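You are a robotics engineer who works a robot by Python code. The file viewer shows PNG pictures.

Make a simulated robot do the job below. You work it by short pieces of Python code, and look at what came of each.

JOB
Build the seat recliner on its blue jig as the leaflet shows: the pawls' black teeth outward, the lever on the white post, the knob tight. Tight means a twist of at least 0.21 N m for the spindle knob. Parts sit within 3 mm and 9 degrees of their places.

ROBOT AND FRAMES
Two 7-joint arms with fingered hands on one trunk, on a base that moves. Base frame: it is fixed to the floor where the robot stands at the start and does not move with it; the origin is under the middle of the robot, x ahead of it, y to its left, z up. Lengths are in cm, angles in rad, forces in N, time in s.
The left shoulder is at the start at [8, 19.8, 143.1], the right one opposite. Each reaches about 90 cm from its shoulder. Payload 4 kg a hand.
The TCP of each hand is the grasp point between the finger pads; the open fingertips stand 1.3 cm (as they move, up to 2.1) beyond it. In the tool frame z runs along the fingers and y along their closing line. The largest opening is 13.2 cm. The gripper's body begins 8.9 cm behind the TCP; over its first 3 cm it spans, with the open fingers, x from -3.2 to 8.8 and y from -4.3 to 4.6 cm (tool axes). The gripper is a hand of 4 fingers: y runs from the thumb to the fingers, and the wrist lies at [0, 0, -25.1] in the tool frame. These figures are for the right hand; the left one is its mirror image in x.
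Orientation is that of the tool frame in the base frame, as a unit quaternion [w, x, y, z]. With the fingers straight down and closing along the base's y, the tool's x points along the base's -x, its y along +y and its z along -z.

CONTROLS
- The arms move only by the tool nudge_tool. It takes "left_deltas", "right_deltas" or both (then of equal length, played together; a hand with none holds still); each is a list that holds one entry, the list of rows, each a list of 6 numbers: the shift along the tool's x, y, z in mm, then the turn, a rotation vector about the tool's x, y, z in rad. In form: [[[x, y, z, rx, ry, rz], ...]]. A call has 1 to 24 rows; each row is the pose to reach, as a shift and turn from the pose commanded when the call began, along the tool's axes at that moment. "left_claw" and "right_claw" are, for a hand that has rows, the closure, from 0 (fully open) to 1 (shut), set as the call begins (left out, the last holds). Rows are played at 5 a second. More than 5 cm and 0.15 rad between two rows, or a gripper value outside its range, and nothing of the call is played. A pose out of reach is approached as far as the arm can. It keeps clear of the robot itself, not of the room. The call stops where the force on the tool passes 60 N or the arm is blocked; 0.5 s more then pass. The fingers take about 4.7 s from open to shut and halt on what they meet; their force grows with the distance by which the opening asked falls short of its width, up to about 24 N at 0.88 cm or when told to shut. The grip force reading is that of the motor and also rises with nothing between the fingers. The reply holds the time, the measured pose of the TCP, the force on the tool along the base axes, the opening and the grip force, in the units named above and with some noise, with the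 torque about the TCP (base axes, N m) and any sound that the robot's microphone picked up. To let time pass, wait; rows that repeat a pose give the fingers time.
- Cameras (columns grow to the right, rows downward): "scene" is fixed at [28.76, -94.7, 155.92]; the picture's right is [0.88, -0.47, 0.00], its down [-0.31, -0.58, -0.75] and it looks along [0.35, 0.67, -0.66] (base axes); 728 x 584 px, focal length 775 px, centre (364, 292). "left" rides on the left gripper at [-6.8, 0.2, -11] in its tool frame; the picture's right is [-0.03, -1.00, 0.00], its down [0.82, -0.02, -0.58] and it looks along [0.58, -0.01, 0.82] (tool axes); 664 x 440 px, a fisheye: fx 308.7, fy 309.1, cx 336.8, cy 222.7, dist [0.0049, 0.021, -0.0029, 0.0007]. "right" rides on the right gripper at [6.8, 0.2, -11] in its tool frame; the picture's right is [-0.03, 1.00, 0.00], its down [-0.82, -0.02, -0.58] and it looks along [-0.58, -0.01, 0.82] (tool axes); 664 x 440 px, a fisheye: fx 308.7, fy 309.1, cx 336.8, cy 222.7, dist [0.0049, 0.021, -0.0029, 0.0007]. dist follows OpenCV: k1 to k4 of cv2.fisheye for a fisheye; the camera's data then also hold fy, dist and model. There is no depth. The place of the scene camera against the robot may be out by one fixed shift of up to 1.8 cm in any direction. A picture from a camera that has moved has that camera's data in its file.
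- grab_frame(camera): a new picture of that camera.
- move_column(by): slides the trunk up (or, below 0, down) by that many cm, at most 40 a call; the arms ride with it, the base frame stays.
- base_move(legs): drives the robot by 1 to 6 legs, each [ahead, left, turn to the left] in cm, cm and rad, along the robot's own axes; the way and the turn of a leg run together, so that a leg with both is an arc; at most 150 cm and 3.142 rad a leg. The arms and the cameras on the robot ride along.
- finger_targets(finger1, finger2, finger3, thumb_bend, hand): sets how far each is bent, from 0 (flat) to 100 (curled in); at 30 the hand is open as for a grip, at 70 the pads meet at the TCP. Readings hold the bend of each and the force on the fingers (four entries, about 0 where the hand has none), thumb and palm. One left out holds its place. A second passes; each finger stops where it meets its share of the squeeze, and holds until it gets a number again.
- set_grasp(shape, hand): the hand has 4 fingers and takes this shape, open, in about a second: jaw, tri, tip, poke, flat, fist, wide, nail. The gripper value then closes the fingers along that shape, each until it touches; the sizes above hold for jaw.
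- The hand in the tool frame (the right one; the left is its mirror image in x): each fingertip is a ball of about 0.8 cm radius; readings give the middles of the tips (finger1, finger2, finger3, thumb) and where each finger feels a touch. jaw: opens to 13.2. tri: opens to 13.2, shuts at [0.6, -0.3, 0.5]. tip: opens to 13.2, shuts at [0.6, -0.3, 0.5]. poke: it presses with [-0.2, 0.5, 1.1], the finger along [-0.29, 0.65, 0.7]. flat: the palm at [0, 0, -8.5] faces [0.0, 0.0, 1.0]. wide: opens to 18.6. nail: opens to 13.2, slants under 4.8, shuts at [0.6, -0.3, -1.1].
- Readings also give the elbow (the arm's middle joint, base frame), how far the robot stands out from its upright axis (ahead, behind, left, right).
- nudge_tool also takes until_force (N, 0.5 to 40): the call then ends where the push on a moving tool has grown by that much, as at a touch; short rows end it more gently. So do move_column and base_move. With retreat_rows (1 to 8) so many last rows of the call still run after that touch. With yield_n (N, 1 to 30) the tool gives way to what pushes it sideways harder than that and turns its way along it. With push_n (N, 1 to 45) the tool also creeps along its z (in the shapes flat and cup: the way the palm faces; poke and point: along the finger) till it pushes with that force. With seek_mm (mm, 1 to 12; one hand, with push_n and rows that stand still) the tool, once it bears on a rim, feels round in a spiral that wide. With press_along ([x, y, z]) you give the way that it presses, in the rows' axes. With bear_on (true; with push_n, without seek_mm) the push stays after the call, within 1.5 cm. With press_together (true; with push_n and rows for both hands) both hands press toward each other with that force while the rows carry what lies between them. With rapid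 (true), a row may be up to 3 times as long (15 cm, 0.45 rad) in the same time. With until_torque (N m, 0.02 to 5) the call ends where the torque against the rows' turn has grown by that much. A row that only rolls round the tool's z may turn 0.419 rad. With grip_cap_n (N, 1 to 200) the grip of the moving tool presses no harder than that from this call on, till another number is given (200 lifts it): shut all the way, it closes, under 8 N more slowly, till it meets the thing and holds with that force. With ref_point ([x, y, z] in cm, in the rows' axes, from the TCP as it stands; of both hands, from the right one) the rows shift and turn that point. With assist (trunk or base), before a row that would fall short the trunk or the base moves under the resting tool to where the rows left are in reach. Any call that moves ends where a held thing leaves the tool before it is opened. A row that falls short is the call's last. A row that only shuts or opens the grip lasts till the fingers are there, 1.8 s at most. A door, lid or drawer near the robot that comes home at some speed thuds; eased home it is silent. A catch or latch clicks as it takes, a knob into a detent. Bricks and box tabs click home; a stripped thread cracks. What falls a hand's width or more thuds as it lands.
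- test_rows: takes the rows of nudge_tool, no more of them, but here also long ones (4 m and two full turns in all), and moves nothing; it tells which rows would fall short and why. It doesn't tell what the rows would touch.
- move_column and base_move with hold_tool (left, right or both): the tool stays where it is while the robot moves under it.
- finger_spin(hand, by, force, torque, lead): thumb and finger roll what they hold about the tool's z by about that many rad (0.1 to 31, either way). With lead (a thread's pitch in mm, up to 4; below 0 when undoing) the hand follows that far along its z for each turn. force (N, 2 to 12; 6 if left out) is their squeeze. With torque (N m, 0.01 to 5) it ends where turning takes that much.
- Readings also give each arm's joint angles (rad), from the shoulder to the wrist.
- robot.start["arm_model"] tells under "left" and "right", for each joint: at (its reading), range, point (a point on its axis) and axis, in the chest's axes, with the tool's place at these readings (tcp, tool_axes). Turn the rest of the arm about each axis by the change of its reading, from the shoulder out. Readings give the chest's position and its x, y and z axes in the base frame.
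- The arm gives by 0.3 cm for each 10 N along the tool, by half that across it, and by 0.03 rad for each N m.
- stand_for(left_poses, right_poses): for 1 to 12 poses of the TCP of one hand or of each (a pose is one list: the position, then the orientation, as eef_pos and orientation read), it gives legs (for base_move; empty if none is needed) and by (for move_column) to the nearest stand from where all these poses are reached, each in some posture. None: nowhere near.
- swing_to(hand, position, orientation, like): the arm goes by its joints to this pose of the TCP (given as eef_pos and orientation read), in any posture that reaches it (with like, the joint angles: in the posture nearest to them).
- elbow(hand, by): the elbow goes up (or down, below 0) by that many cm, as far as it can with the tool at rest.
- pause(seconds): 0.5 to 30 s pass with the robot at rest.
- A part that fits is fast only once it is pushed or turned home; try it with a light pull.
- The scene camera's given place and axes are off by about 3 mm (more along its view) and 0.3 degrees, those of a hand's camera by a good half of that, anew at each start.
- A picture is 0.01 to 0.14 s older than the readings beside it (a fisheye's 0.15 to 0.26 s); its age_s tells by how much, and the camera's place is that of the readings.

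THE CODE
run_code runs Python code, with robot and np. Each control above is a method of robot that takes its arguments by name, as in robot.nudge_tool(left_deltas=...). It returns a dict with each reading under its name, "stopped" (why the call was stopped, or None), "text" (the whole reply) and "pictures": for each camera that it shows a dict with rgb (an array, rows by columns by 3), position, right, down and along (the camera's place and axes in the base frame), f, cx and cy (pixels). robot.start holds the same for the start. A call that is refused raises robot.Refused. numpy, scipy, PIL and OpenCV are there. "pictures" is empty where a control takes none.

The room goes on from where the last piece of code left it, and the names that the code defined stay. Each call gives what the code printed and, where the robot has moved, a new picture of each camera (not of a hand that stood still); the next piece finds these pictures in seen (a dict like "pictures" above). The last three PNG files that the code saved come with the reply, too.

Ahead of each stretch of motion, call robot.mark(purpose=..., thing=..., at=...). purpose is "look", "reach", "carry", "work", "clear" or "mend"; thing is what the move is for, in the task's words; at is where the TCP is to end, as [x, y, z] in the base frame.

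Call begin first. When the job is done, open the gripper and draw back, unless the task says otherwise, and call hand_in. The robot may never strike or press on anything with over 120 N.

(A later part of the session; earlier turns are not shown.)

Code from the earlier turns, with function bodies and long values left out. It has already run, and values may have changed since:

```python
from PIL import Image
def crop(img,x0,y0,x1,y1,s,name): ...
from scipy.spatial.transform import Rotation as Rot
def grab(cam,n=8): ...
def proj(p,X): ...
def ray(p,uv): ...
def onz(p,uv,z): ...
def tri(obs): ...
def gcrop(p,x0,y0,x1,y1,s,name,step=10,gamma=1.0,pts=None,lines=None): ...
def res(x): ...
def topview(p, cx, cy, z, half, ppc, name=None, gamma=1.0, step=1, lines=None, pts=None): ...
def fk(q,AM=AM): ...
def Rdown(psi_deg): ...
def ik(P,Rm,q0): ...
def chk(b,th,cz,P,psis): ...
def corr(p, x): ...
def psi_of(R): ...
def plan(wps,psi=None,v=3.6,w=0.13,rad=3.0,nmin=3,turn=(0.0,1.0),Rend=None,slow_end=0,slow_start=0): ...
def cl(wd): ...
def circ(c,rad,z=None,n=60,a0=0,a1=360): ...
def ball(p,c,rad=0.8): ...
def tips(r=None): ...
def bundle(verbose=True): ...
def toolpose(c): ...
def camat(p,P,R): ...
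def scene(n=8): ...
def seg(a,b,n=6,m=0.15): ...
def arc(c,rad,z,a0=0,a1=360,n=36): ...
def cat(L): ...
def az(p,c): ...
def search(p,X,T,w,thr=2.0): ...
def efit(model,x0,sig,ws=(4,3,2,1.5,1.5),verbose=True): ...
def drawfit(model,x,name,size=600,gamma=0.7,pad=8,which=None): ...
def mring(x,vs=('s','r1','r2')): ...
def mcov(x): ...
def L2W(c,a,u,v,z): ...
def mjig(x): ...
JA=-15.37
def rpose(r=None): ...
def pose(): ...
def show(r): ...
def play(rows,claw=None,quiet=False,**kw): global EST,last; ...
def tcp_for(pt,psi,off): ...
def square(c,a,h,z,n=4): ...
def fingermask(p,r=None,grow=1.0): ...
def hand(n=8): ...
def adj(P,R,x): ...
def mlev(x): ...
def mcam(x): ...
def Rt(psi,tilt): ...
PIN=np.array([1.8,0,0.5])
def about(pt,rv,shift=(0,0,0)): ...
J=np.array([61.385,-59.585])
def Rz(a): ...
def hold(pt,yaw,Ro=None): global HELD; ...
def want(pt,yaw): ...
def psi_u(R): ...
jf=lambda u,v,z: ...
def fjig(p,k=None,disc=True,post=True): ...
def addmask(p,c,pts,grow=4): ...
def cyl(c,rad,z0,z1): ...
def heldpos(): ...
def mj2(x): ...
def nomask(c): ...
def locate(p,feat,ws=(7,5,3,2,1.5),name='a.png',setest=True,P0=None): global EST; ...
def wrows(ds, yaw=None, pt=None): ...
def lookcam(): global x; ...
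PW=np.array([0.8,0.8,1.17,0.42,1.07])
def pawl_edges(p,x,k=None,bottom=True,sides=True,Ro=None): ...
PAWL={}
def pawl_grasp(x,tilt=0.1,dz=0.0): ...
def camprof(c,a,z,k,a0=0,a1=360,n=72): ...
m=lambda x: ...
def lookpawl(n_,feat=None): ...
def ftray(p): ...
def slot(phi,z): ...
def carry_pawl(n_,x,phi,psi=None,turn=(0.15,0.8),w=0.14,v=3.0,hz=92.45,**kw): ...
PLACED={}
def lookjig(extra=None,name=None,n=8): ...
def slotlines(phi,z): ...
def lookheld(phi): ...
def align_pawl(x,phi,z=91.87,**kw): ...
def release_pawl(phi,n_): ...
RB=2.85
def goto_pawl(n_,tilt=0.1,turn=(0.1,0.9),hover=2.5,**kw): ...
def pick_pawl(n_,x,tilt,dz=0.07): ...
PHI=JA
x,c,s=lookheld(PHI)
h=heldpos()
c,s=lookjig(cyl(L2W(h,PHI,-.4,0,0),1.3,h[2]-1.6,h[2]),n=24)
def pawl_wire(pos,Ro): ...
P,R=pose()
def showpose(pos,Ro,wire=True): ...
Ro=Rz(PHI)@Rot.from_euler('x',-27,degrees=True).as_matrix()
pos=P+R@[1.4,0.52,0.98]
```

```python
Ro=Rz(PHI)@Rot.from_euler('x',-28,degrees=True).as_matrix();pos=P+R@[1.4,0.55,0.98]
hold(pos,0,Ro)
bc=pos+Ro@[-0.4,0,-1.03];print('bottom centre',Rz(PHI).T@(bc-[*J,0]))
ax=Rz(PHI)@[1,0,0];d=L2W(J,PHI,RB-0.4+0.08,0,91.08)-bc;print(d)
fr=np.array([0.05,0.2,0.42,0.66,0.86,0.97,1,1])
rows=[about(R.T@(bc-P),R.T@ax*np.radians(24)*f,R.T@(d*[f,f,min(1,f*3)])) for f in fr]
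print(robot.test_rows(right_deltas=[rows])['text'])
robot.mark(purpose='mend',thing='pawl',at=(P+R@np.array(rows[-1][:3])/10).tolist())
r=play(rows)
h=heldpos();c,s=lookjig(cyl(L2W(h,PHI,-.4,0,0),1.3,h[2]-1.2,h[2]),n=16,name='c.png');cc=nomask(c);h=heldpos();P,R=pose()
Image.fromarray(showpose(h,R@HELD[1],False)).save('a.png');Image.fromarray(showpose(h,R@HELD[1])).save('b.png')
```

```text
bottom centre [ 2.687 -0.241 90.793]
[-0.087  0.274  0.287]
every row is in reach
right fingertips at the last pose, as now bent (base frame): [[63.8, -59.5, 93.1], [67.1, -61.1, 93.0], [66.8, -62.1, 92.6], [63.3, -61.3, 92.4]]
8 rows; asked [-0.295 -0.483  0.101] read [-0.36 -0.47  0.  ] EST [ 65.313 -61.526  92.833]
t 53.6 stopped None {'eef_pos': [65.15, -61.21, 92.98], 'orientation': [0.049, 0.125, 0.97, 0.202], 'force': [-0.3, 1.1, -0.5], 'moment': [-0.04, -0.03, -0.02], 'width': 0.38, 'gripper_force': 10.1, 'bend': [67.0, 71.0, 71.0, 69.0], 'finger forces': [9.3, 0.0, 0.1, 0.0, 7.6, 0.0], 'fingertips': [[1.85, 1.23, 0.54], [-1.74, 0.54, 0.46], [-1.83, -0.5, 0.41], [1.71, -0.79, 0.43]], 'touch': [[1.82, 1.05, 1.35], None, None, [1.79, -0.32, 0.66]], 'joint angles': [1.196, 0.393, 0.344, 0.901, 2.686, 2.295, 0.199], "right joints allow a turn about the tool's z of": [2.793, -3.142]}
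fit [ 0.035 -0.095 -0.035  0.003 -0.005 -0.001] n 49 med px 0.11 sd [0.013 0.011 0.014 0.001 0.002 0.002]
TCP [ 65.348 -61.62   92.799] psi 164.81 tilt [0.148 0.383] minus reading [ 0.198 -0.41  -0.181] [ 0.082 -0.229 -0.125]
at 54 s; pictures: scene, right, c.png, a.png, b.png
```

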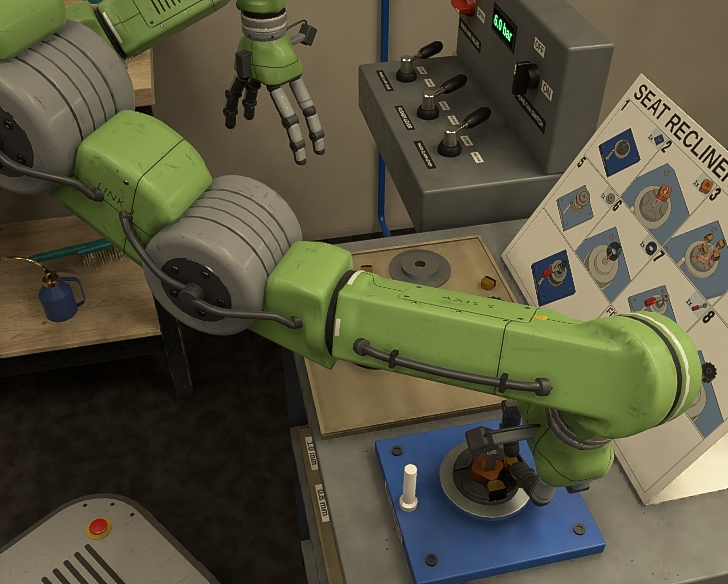

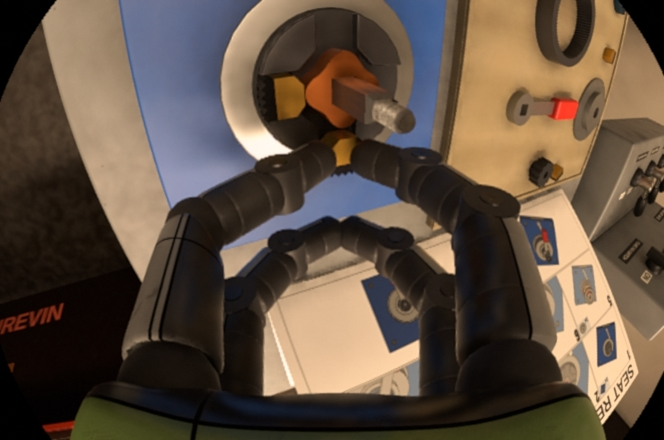

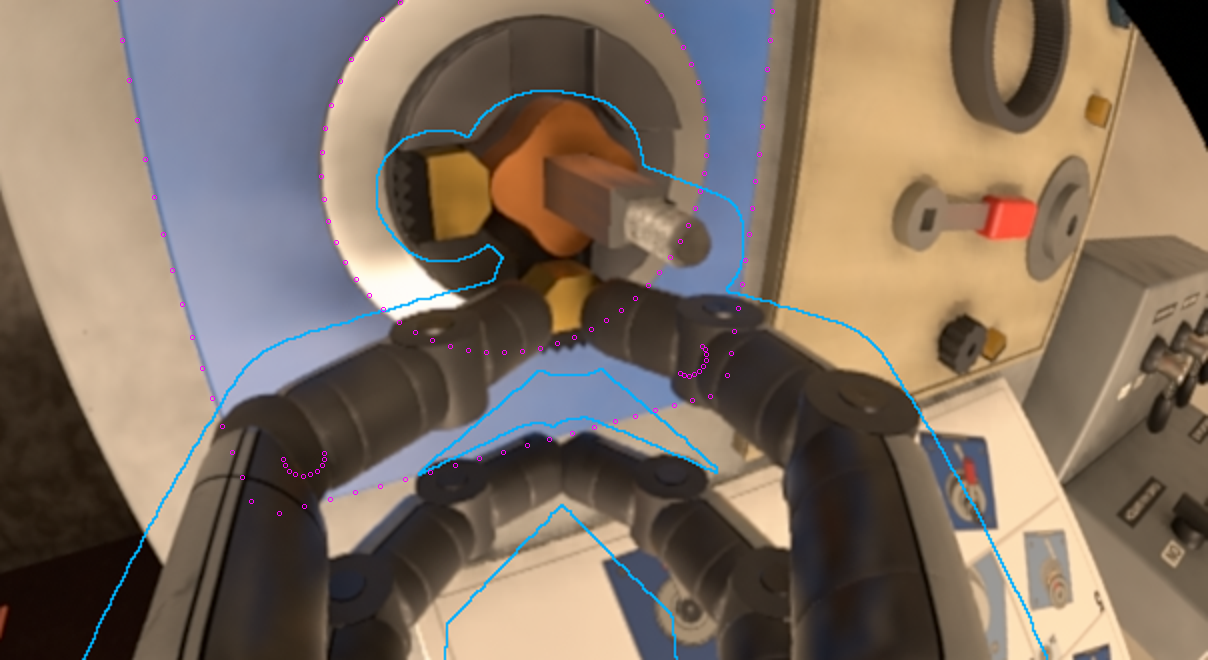

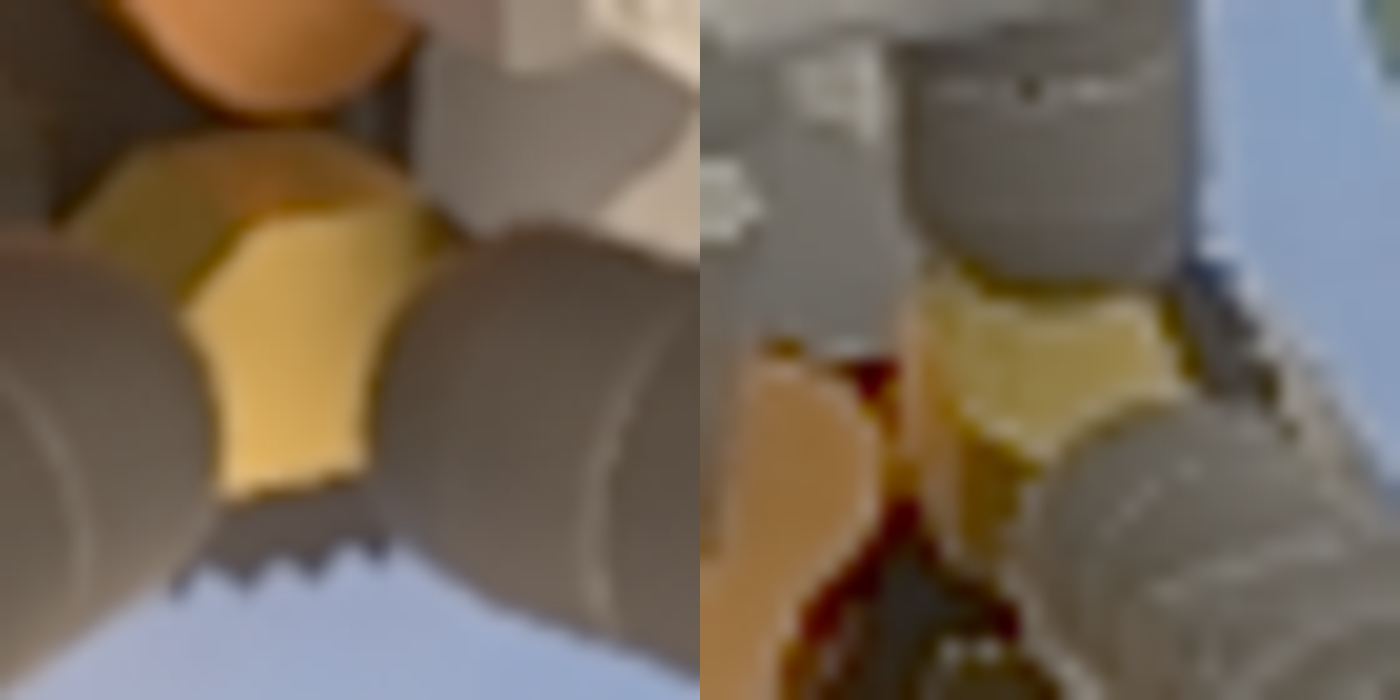

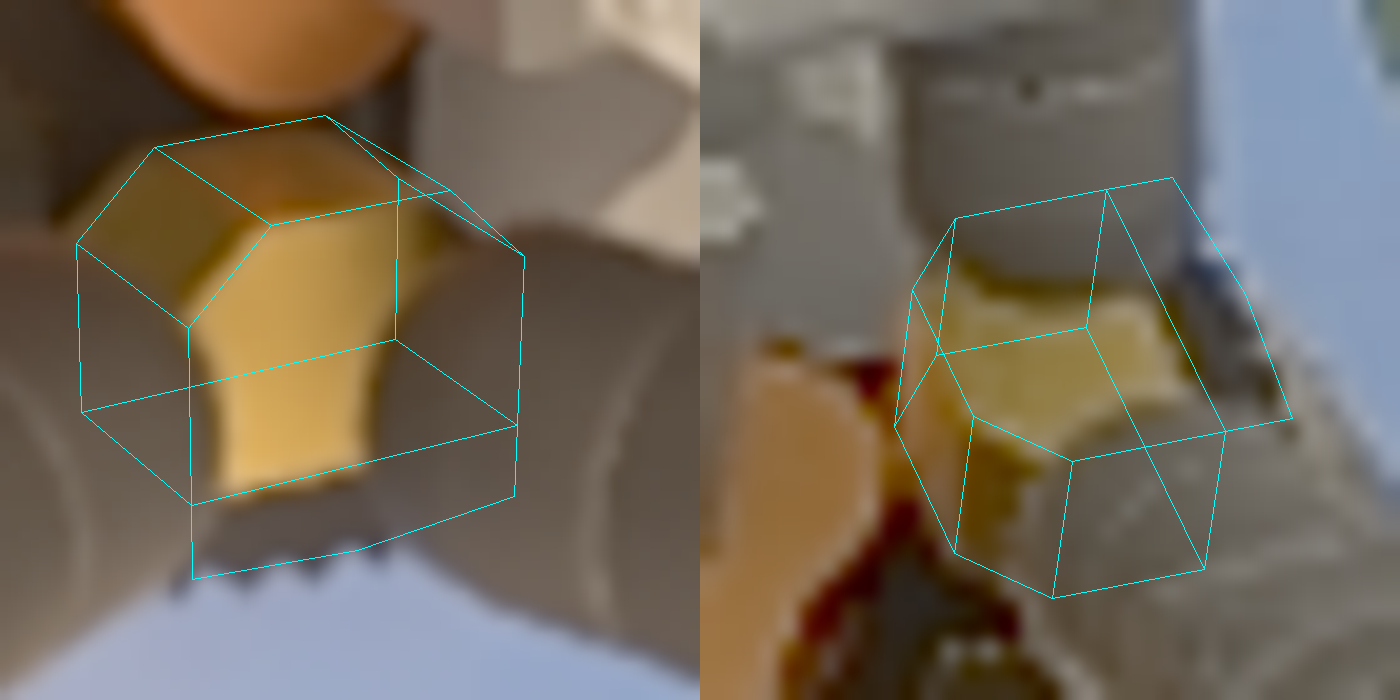

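```python
def m6(x):
    Ro=Rz(x[3])@Rot.from_euler('xy',x[4:6],degrees=True).as_matrix();hw,sl,yl,rw,_=PW;hh=1.03
    f=lambda u,v,w:np.array(x[:3])+Ro@[u,v,w]
    A=[seg(f(0,-.65,0),f(0,.05,0),6),seg(f(-sl,-hw,0),f(-yl,-rw,0),4),seg(f(-yl,-rw,0),f(-yl,.2,0),5),seg(f(-sl,-hw,-hh),f(-yl,-rw,-hh),4),seg(f(-yl,-rw,-hh),f(-yl,rw,-hh),5),seg(f(-yl,rw,0),f(-yl,rw,-hh),5)]
    B=[seg(f(0,-.65,0),f(0,.15,0),5),seg(f(-sl,-hw,0),f(-yl,-rw,0),3),seg(f(-yl,-rw,0),f(-yl,rw,0),4),seg(f(-yl,-rw,-hh),f(-yl,0,-hh),3),seg(f(-yl,rw,0),f(-yl,rw,-.8),3),seg(f(-sl,-hw,-hh),f(-yl,-rw,-hh),2,.4)]
    return [(cc,cat(A)),(s,cat(B))]
def fit6():
    x=efit(m6,[*heldpos(),PHI,-4,0],[.15,.15,.15,3,4,3],ws=(2.5,2,1.5));drawfit(m6,x,'a.png',600,pad=15,gamma=.55)
    Ro=Rz(x[3])@Rot.from_euler('xy',x[4:6],degrees=True).as_matrix();bc=x[:3]+Ro@[-0.4,0,-1.03];print('bottom centre',Rz(PHI).T@(bc-[*J,0]),'yaw err',x[3]-PHI)
    hold(x[:3],0,Ro);return x,bc
x,bc=fit6()
```

```text
fit [ 64.208 -60.512  92.127 -16.826  -5.589  -0.286] n 49 med px 0.21 sd [0.033 0.025 0.059 1.28  0.958 0.623]
bottom centre [ 2.571 -0.236 91.1  ] yaw err -1.4564671111232688
at 54 s; pictures: a.png
```

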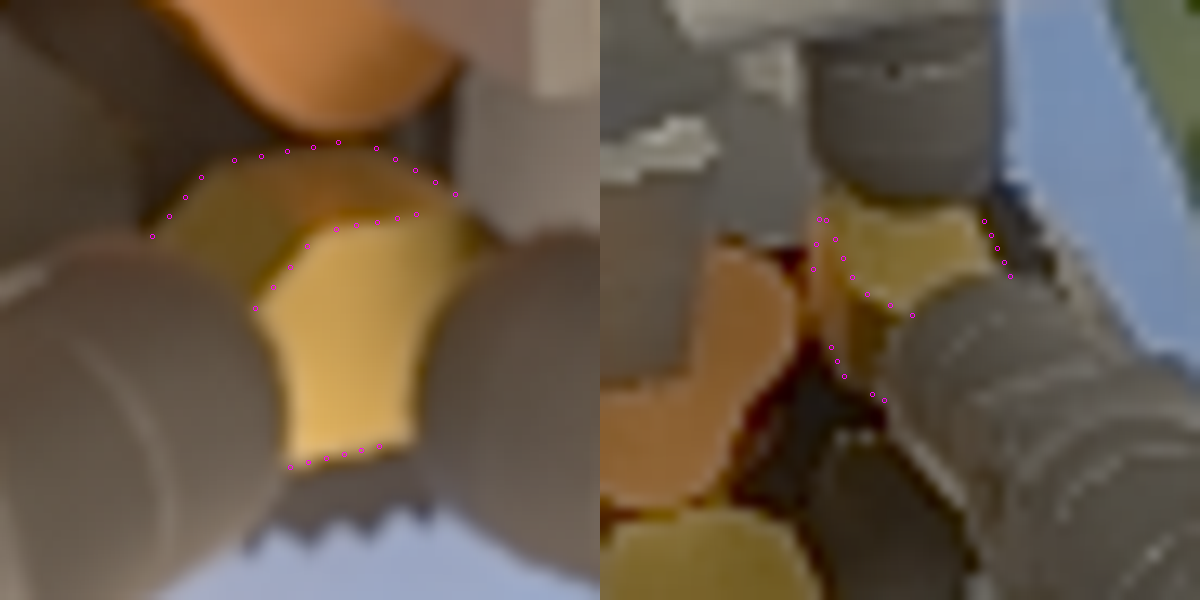

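```python
d=L2W(J,PHI,RB-0.4,0,90.88)-bc;P,R=pose()
r=play(wrows([[d[0]*.5,d[1]*.5,0],[d[0]*.9,d[1]*.9,0],[d[0]*.9,d[1]*.9,d[2]],[d[0]*.9,d[1]*.9,d[2]]],yaw=1.2,pt=R.T@(bc-P)))
h=heldpos();c,s=lookjig(cyl(L2W(h,PHI,-.4,0,0),1.3,h[2]-1.2,h[2]),n=16);cc=nomask(c)
x,bc=fit6()
```

```text
4 rows; asked [-0.025  0.266 -0.22 ] read [ 0.11  0.18 -0.1 ] EST [ 65.323 -61.354  92.579]
t 54.4 stopped None {'eef_pos': [65.26, -61.03, 92.88], 'orientation': [0.048, 0.116, 0.97, 0.207], 'force': [0.2, -0.5, -0.3], 'moment': [-0.01, 0.01, 0.01], 'width': 0.38, 'gripper_force': 9.8, 'bend': [67.0, 71.0, 71.0, 69.0], 'finger forces': [9.2, 0.0, 0.1, 0.0, 7.7, 0.0], 'fingertips': [[1.85, 1.23, 0.54], [-1.74, 0.54, 0.46], [-1.83, -0.5, 0.41], [1.71, -0.79, 0.43]], 'touch': [[1.81, 1.13, 1.3], None, None, [1.83, -0.26, 0.69]], 'joint angles': [1.194, 0.398, 0.339, 0.89, 2.69, 2.297, 0.182], "right joints allow a turn about the tool's z of": [2.793, -3.142]}
fit [-0.007 -0.014  0.108  0.004 -0.003  0.001] n 46 med px 0.11 sd [0.013 0.012 0.015 0.001 0.002 0.002]
TCP [ 65.316 -61.368  92.687] psi 165.81 tilt [0.144 0.393] minus reading [ 0.056 -0.338 -0.193] [ 0.035 -0.25  -0.188]
fit [ 64.133 -60.309  92.071 -17.742  -4.26   -0.526] n 49 med px 0.24 sd [0.034 0.028 0.061 1.437 1.036 0.688]
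bottom centre [ 2.448 -0.029 91.04 ] yaw err -2.3721070380745584
at 54 s; pictures: scene, a.png
```

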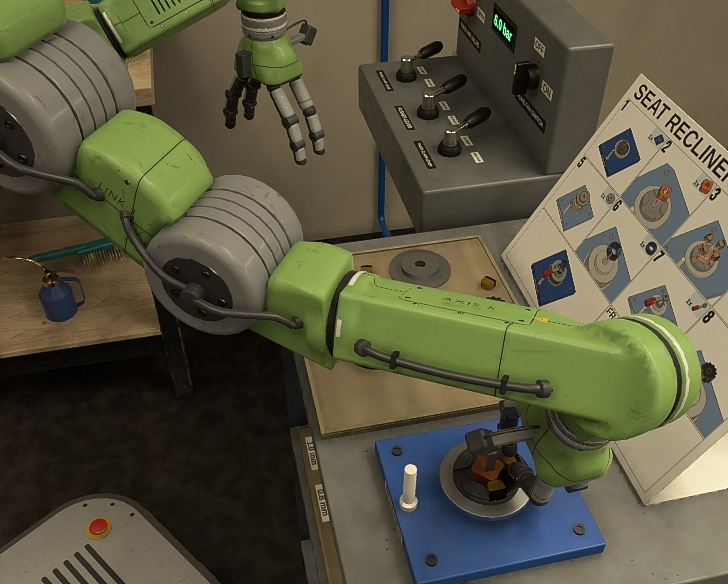

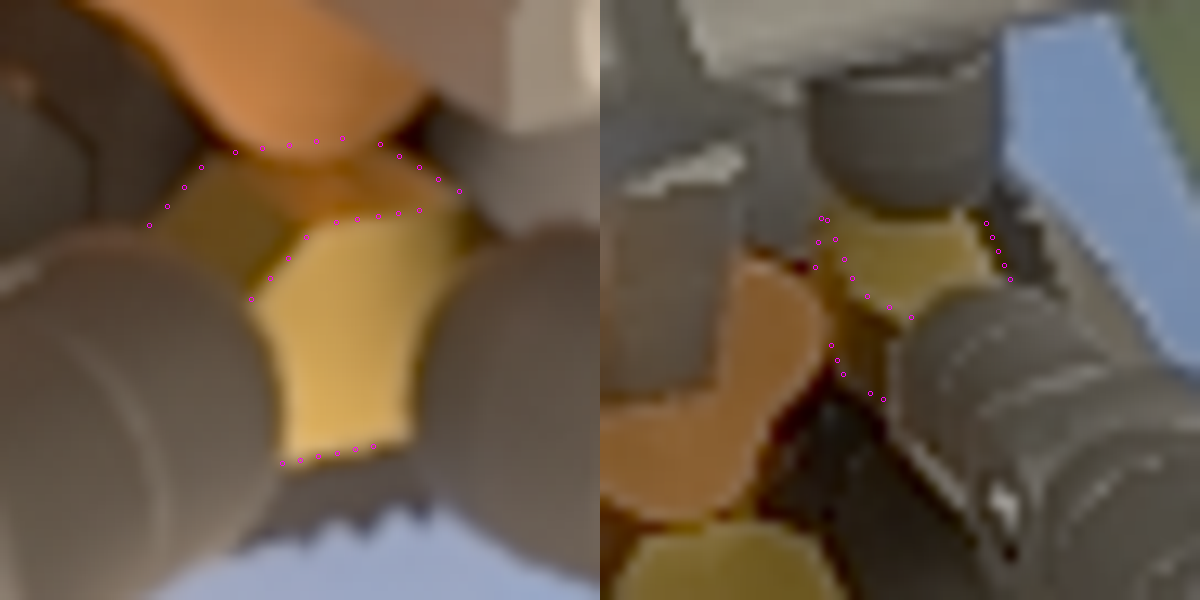

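```python
P,R=pose();d=Rz(PHI)@[0.01,0.02,-0.2]
r=play(wrows([d*.6,d,d],yaw=1.0,pt=R.T@(bc-P)))
h=heldpos();c,s=lookjig(cyl(L2W(h,PHI,-.4,0,0),1.3,h[2]-1.2,h[2]),n=12);cc=nomask(c)
P,R=pose();bc=heldpos()+R@HELD[1]@[-0.4,0,-1.03];e=Rz(PHI).T@(bc-[*J,0]);print(e)
def check_pawl(phi,n_):
    h=slot(phi,91.42);c,s=lookjig(cyl(L2W(h,phi,-.4,0,0),1.2,90.3,91.5));cc=nomask(c)
    x0=[*h,phi];m=lambda x:[(cc,pawl_edges(cc,x,bottom=False))]
    x=efit(m,x0,[.2,.2,.005,8],ws=(4,3,2,1.5));e=Rz(phi).T@(x[:3]-h);print('placed: radial %.3f lateral %.3f yaw %.2f'%(e[0],e[1],x[3]-phi))
    drawfit(lambda x:m(x)+[(s,pawl_edges(s,x,bottom=x0))],x,'a.png',650,pad=25,gamma=.6);PLACED[n_]=x
    return c,s
if abs(e[1])<0.06 and abs(e[0]-2.45)<0.1:
    robot.mark(purpose='clear',thing='pawl',at=(P+[0,0.7,3.2]).tolist())
    r=play([[0]*6],claw=cl(1.3))
    fr=[0,0.03,0.2,0.45,0.72,0.92,1,1];up=[0.3,0.9,1.6,2.3,2.8,3.1,3.2,3.2]
    r=play([about(R.T@(bc-P),-R.T@ax*np.radians(24)*f,R.T@np.array([0,0,u])) for f,u in zip(fr,up)])
    c,s=check_pawl(PHI,'A')
```

```text
3 rows; asked [ 0.034  0.044 -0.2  ] read [-0.15 -0.1  -0.25] EST [ 65.35  -61.323  92.487]
t 55.1 stopped None {'eef_pos': [65.11, -61.13, 92.63], 'orientation': [0.046, 0.108, 0.971, 0.207], 'force': [0.9, 0.6, 1.0], 'moment': [0.01, 0.02, -0.03], 'width': 0.38, 'gripper_force': 10.5, 'bend': [67.0, 71.0, 71.0, 69.0], 'finger forces': [9.3, 0.0, 0.0, 0.0, 8.5, 0.1], 'fingertips': [[1.85, 1.23, 0.54], [-1.74, 0.54, 0.46], [-1.83, -0.5, 0.41], [1.71, -0.79, 0.43]], 'touch': [[1.8, 1.09, 1.31], None, None, [1.86, -0.28, 0.72]], 'joint angles': [1.192, 0.405, 0.333, 0.88, 2.686, 2.293, 0.166], "right joints allow a turn about the tool's z of": [2.793, -3.142]}
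fit [-0.069 -0.007 -0.045  0.005 -0.003  0.   ] n 45 med px 0.11 sd [0.012 0.011 0.015 0.001 0.002 0.002]
TCP [ 65.282 -61.33   92.442] psi 166.77 tilt [0.136 0.396] minus reading [ 0.172 -0.2   -0.188] [ 0.086 -0.126 -0.164]
[ 2.392 -0.032 90.798]
1 rows; asked [0. 0. 0.] read [0.05 0.07 0.02] EST [ 65.282 -61.33   92.442]
t 56.4 stopped None {'left_mean force': [-0.03, 0.09, 0.05], 'eef_pos': [65.16, -61.06, 92.65], 'orientation': [0.045, 0.109, 0.971, 0.208], 'force': [0.0, 1.1, 2.6], 'mean force': [0.09, -0.08, 1.56], 'moment': [0.01, 0.05, -0.05], 'width': 1.27, 'gripper_force': 0.0, 'bend': [66.0, 69.0, 70.0, 66.0], 'finger forces': [0.0, 0.0, 0.0, 0.0, 2.6, 0.0], 'fingertips': [[1.73, 1.43, 0.53], [-1.84, 0.98, 0.43], [-1.82, -0.91, 0.47], [1.85, -1.11, 0.24]], 'touch': [None, None, None, [2.3, -1.23, 1.18]], 'joint angles': [1.192, 0.407, 0.335, 0.878, 2.686, 2.297, 0.166], "right joints allow a turn about the tool's z of": [2.793, -3.142]}
8 rows; asked [0.191 0.696 3.309] read [0.24 0.72 3.35] EST [ 65.473 -60.634  95.751]
t 58.3 stopped None {'eef_pos': [65.4, -60.34, 96.0], 'orientation': [0.014, 0.108, 0.994, 0.0], 'force': [0.9, 0.9, 1.0], 'moment': [0.0, -0.03, -0.01], 'width': 1.34, 'gripper_force': 0.0, 'bend': [66.0, 67.0, 66.0, 66.0], 'finger forces': [0.1, 0.1, 0.0, 0.0, 0.0, 0.0], 'fingertips': [[1.73, 1.43, 0.53], [-1.75, 1.34, 0.5], [-1.81, -1.43, 0.55], [1.81, -1.38, 0.6]], 'joint angles': [0.99, 0.145, 0.543, 1.175, 2.297, 2.325, 0.29], "right joints allow a turn about the tool's z of": [2.793, -3.491]}
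fit [-0.051  0.11  -0.023  0.003  0.     0.001] n 72 med px 0.17 sd [0.018 0.016 0.01  0.002 0.002 0.002]
TCP [ 65.422 -60.524  95.728] psi 167.58 tilt [ 0.023 -0.003] minus reading [ 0.022 -0.184 -0.272] [ 0.105 -0.158 -0.141]
fit [ 64.033 -60.28   91.42  -17.415] n 31 med px 0.32 sd [0.007 0.01  0.005 1.147]
placed: radial -0.112 lateral 0.031 yaw -2.04
at 58 s; pictures: scene, right, a.png
```

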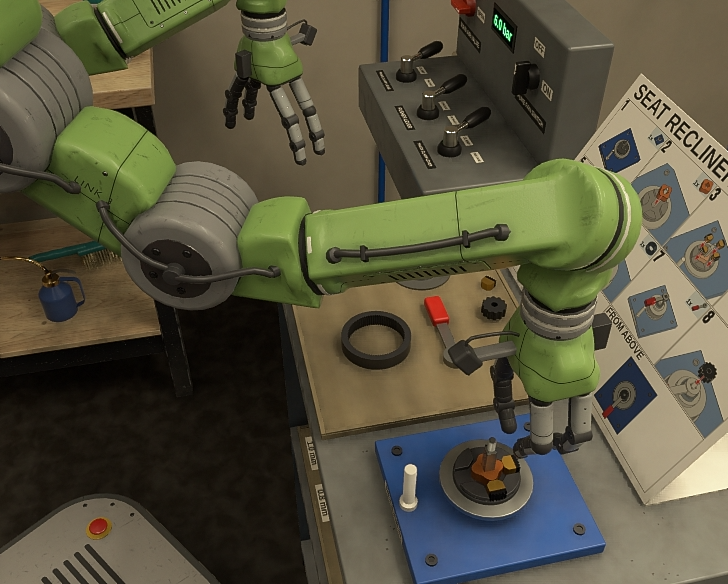

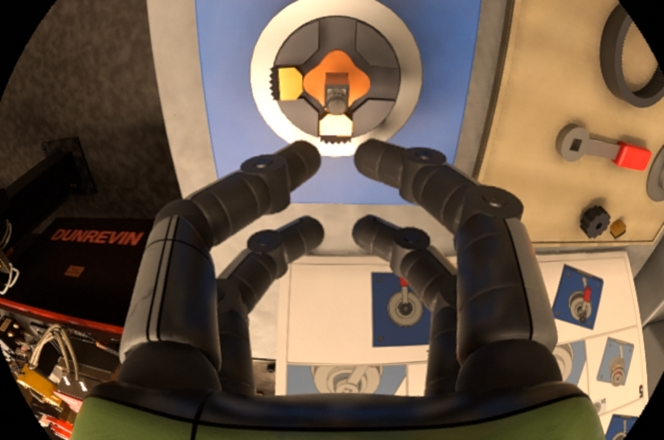

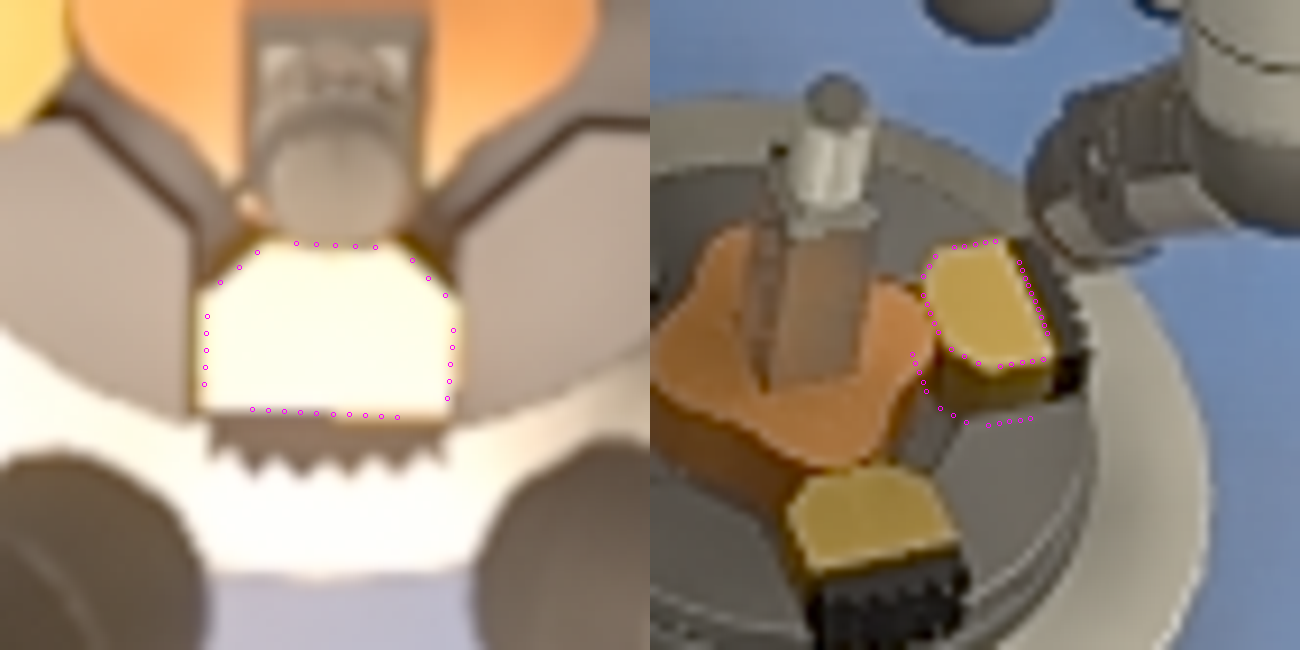

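```python
r=goto_pawl('B',tilt=0.04,claw=cl(2.7))
x,c,s=lookpawl('B')
```

```text
18 every row is in reach
right fingertips at the last pose, as now bent (base frame): [[66.0, -21.7, 90.6], [67.7, -18.6, 90.8], [70.1, -19.9, 90.8], [68.5, -23.0, 90.6]]
18 rows; asked [ 2.751 39.432 -4.825] read [ 2.59 39.64 -4.77] EST [ 68.173 -21.092  90.904]
t 62.4 stopped None {'eef_pos': [67.99, -20.7, 91.23], 'orientation': [0.016, -0.516, 0.856, 0.012], 'force': [-0.1, 0.7, -0.1], 'moment': [-0.04, -0.03, 0.0], 'width': 2.73, 'gripper_force': 0.0, 'bend': [62.0, 62.0, 62.0, 62.0], 'finger forces': [0.1, 0.1, 0.0, 0.0, 0.0, 0.0], 'fingertips': [[1.86, 2.13, 0.52], [-1.89, 2.28, 0.46], [-1.82, -2.09, 0.53], [1.84, -2.07, 0.49]], 'joint angles': [0.082, -0.038, 0.546, 1.274, 2.405, 2.185, -0.016], "right joints allow a turn about the tool's z of": [2.967, -3.142]}
fit [-0.034  0.331  0.094 -0.002 -0.007 -0.003] n 80 med px 0.23 sd [0.01  0.018 0.043 0.003 0.003 0.001]
TCP [ 68.139 -20.761  90.998] psi 242.08 tilt [0.021 0.036] minus reading [ 0.149 -0.061 -0.232] [ 0.14   0.127 -0.044]
fit [ 67.474 -22.399  87.869  63.452] n 39 med px 0.29 sd [0.009 0.007 0.005 1.188]
was [ 67.475 -22.418  87.87   62.252]
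pinch point in tool [ 2.22  -0.181  3.078] yaw err 1.36894547968393
at 62 s; pictures: scene, right, a.png, b.png
```

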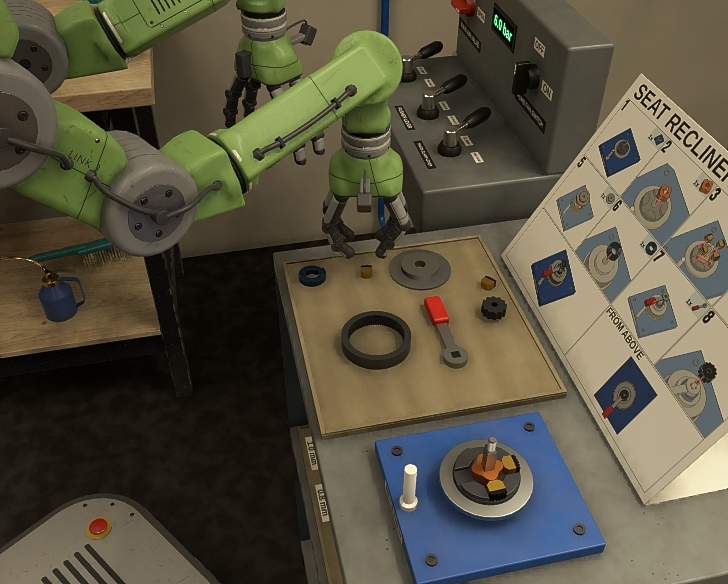

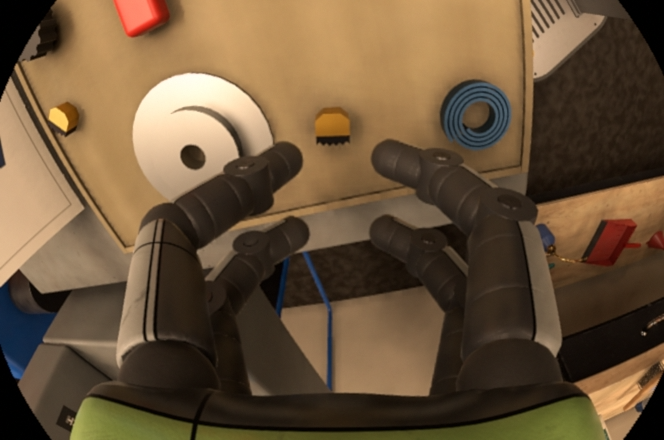

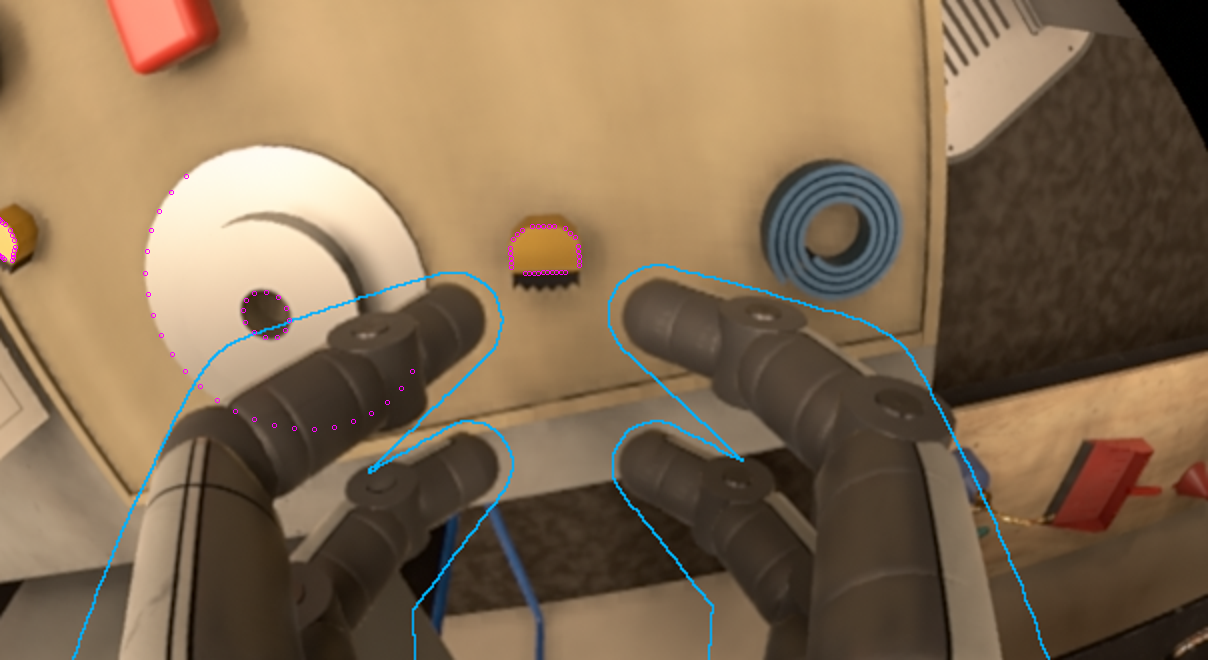

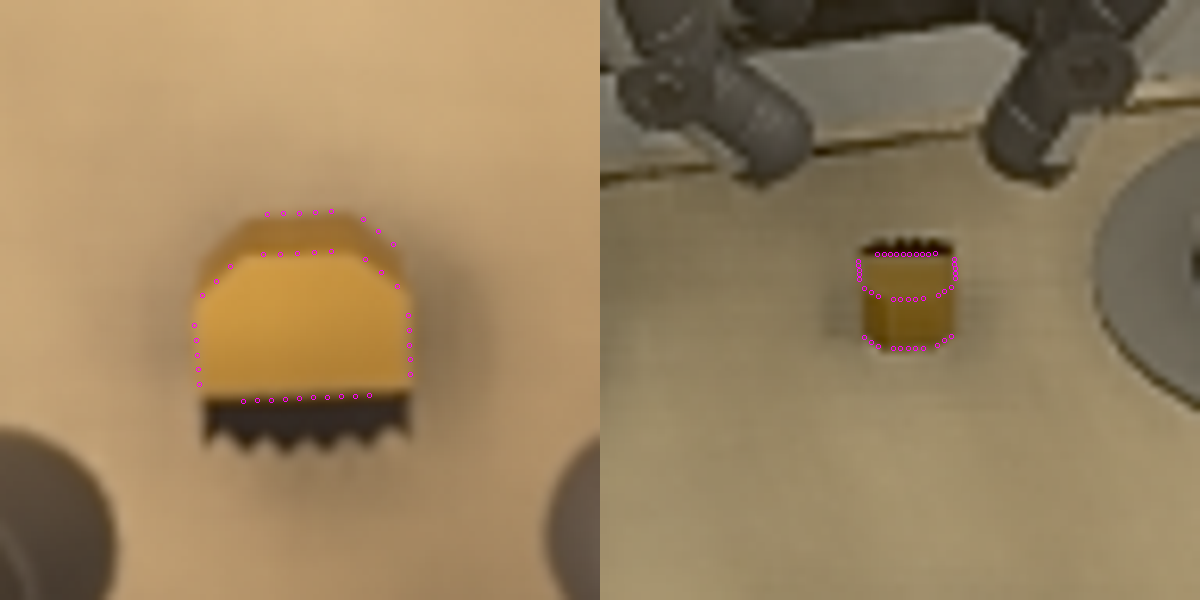

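```python
cB=c;PAWL['B']=x.copy();g,Rg=pawl_grasp(x,0.04,dz=-0.09)
play(plan([g+[0,0,1],g],psi=psi_u(Rg),Rend=Rg,v=0.9,slow_end=0.3))
x,c,s=lookpawl('B');print(pawl_grasp(x,0.04,dz=-0.09)[0]-pose()[0])
topview(cB,60.7,-19.5,87.63,2.6,130,'c.png',gamma=.6)
```

```text
6 rows; asked [ 0.005 -0.298 -2.684] read [ 0.12 -0.42 -2.74] EST [ 68.144 -21.059  88.314]
t 63.8 stopped None {'eef_pos': [68.11, -21.12, 88.49], 'orientation': [0.014, -0.528, 0.849, 0.013], 'force': [-0.2, 0.0, 0.8], 'moment': [0.0, -0.01, 0.03], 'width': 2.73, 'gripper_force': 0.1, 'bend': [62.0, 62.0, 62.0, 62.0], 'finger forces': [0.1, 0.1, 0.0, 0.0, 0.0, 0.0], 'fingertips': [[1.86, 2.13, 0.52], [-1.89, 2.28, 0.46], [-1.82, -2.09, 0.53], [1.84, -2.07, 0.49]], 'joint angles': [0.094, -0.012, 0.48, 1.237, 2.47, 2.08, 0.009], "right joints allow a turn about the tool's z of": [2.967, -3.142]}
fit [-0.013 -0.146 -0.014  0.003 -0.005 -0.006] n 76 med px 0.26 sd [0.01  0.013 0.032 0.003 0.003 0.001]
TCP [ 68.131 -21.204  88.3  ] psi 243.38 tilt [0.014 0.039] minus reading [ 0.021 -0.084 -0.19 ] [ 0.069 -0.022 -0.07 ]
fit [ 67.479 -22.387  87.869  62.744] n 42 med px 0.38 sd [0.008 0.006 0.005 1.066]
was [ 67.474 -22.399  87.869  63.452]
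pinch point in tool [1.697 0.055 0.401] yaw err -0.6409575352173533
[0.034 0.15  0.014]
at 64 s; pictures: scene, right, a.png, b.png, c.png
```

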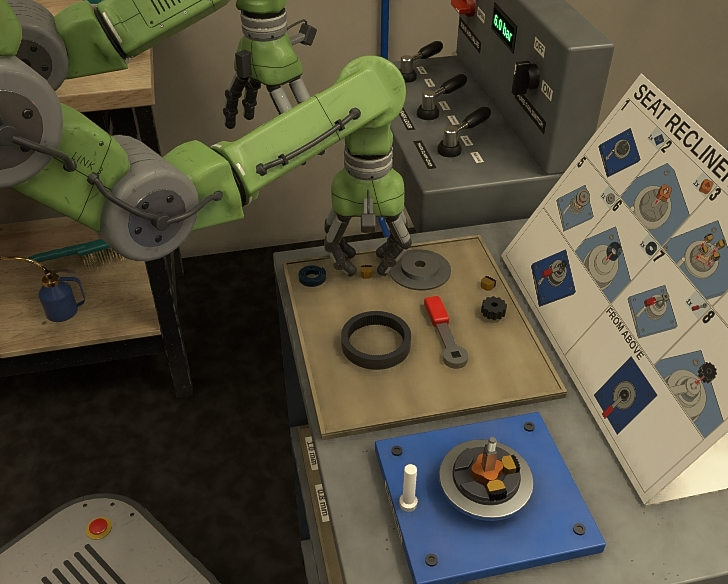

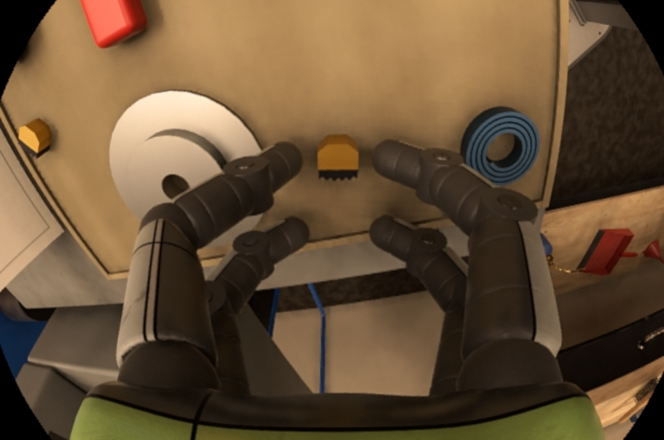

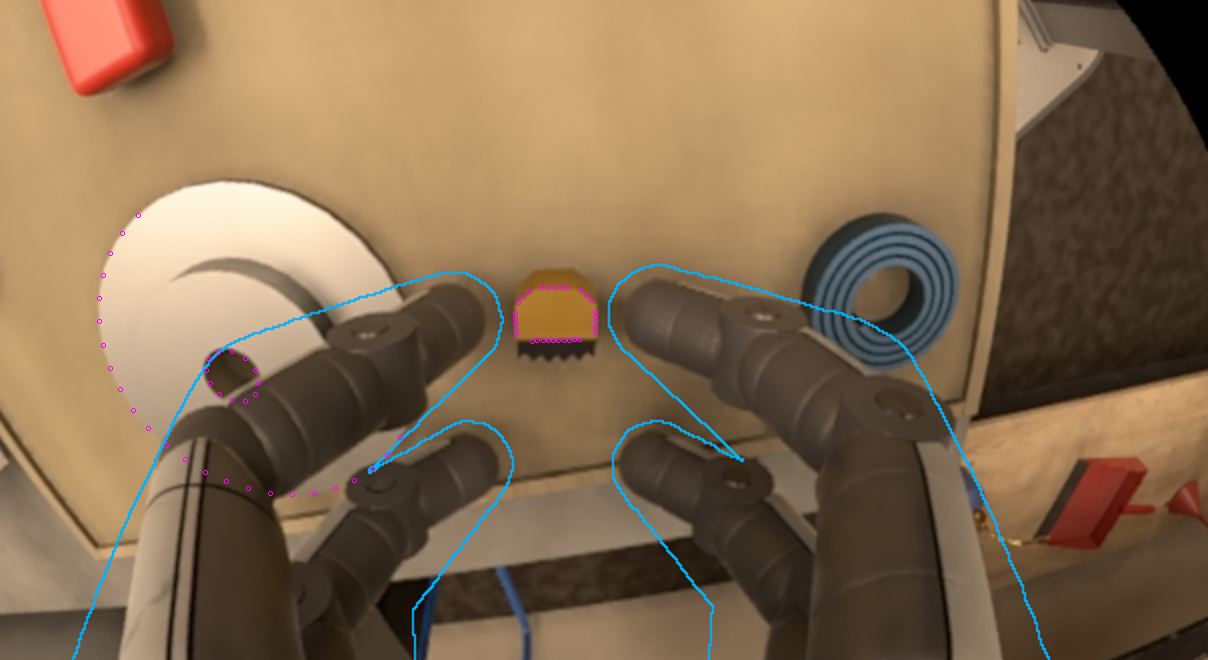

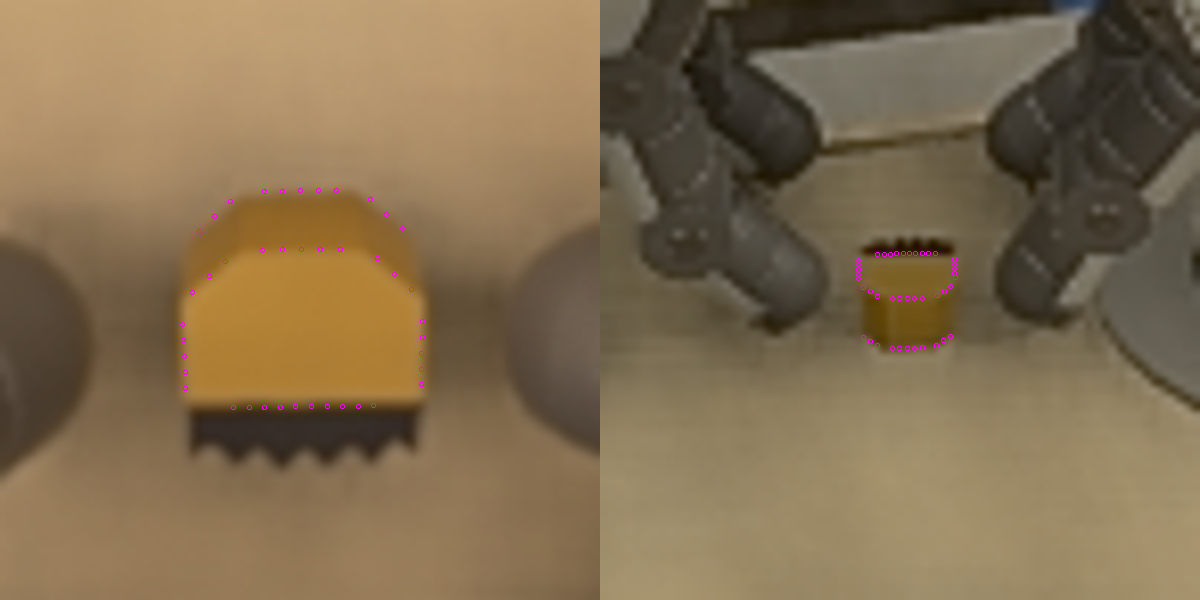

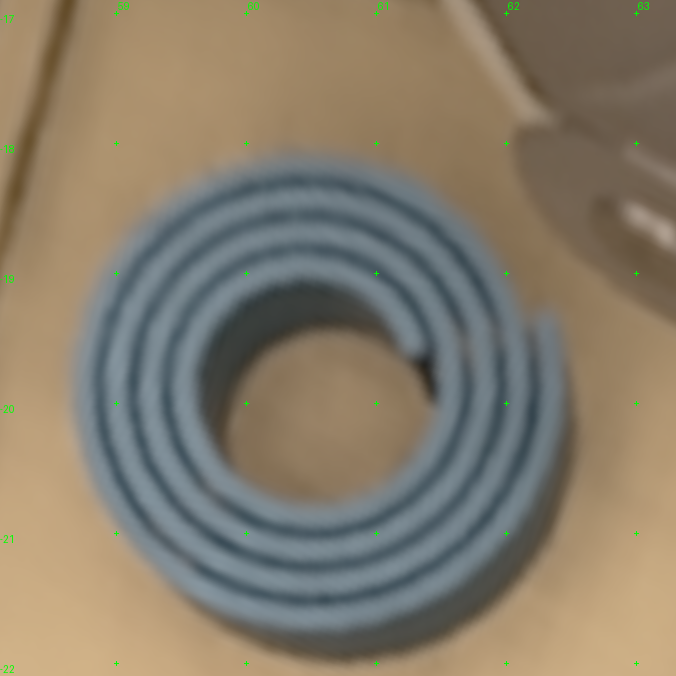

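```python
play([[0]*6],claw=1,grip_cap_n=8)
x,c,s=lookpawl('B')
```

```text
1 rows; asked [0. 0. 0.] read [0.   0.   0.02] EST [ 68.131 -21.204  88.3  ]
t 65.6 stopped None {'left_mean force': [0.14, -0.09, -0.11], 'eef_pos': [68.11, -21.12, 88.51], 'orientation': [0.014, -0.528, 0.849, 0.012], 'force': [0.4, -0.5, 0.4], 'mean force': [-0.09, -0.02, 0.2], 'moment': [0.0, -0.01, -0.01], 'width': 0.82, 'gripper_force': 8.0, 'bend': [67.0, 71.0, 71.0, 66.0], 'finger forces': [7.2, 0.1, 0.0, 0.0, 7.2, 0.0], 'fingertips': [[1.78, 1.38, 0.43], [-1.82, 0.59, 0.42], [-1.76, -0.51, 0.41], [1.84, -1.32, 0.6]], 'touch': [[1.8, 0.77, 0.48], None, None, [1.84, -0.87, 0.53]], 'joint angles': [0.094, -0.012, 0.482, 1.239, 2.47, 2.079, 0.009], "right joints allow a turn about the tool's z of": [2.967, -3.142]}
fit [-0.196 -0.044  0.087  0.007 -0.003  0.001] n 63 med px 0.17 sd [0.047 0.018 0.066 0.003 0.003 0.002]
TCP [ 67.936 -21.248  88.387] psi 243.77 tilt [0.013 0.043] minus reading [-0.174 -0.128 -0.123] [-0.129 -0.067  0.002]
fit [ 67.354 -22.346  87.87   62.392] n 23 med px 0.19 sd [0.017 0.01  0.005 1.131]
was [ 67.474 -22.399  87.869  63.452]
pinch point in tool [1.595 0.04  0.487] yaw err -1.3737817300180382
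at 66 s; pictures: scene, right, a.png, b.png
```

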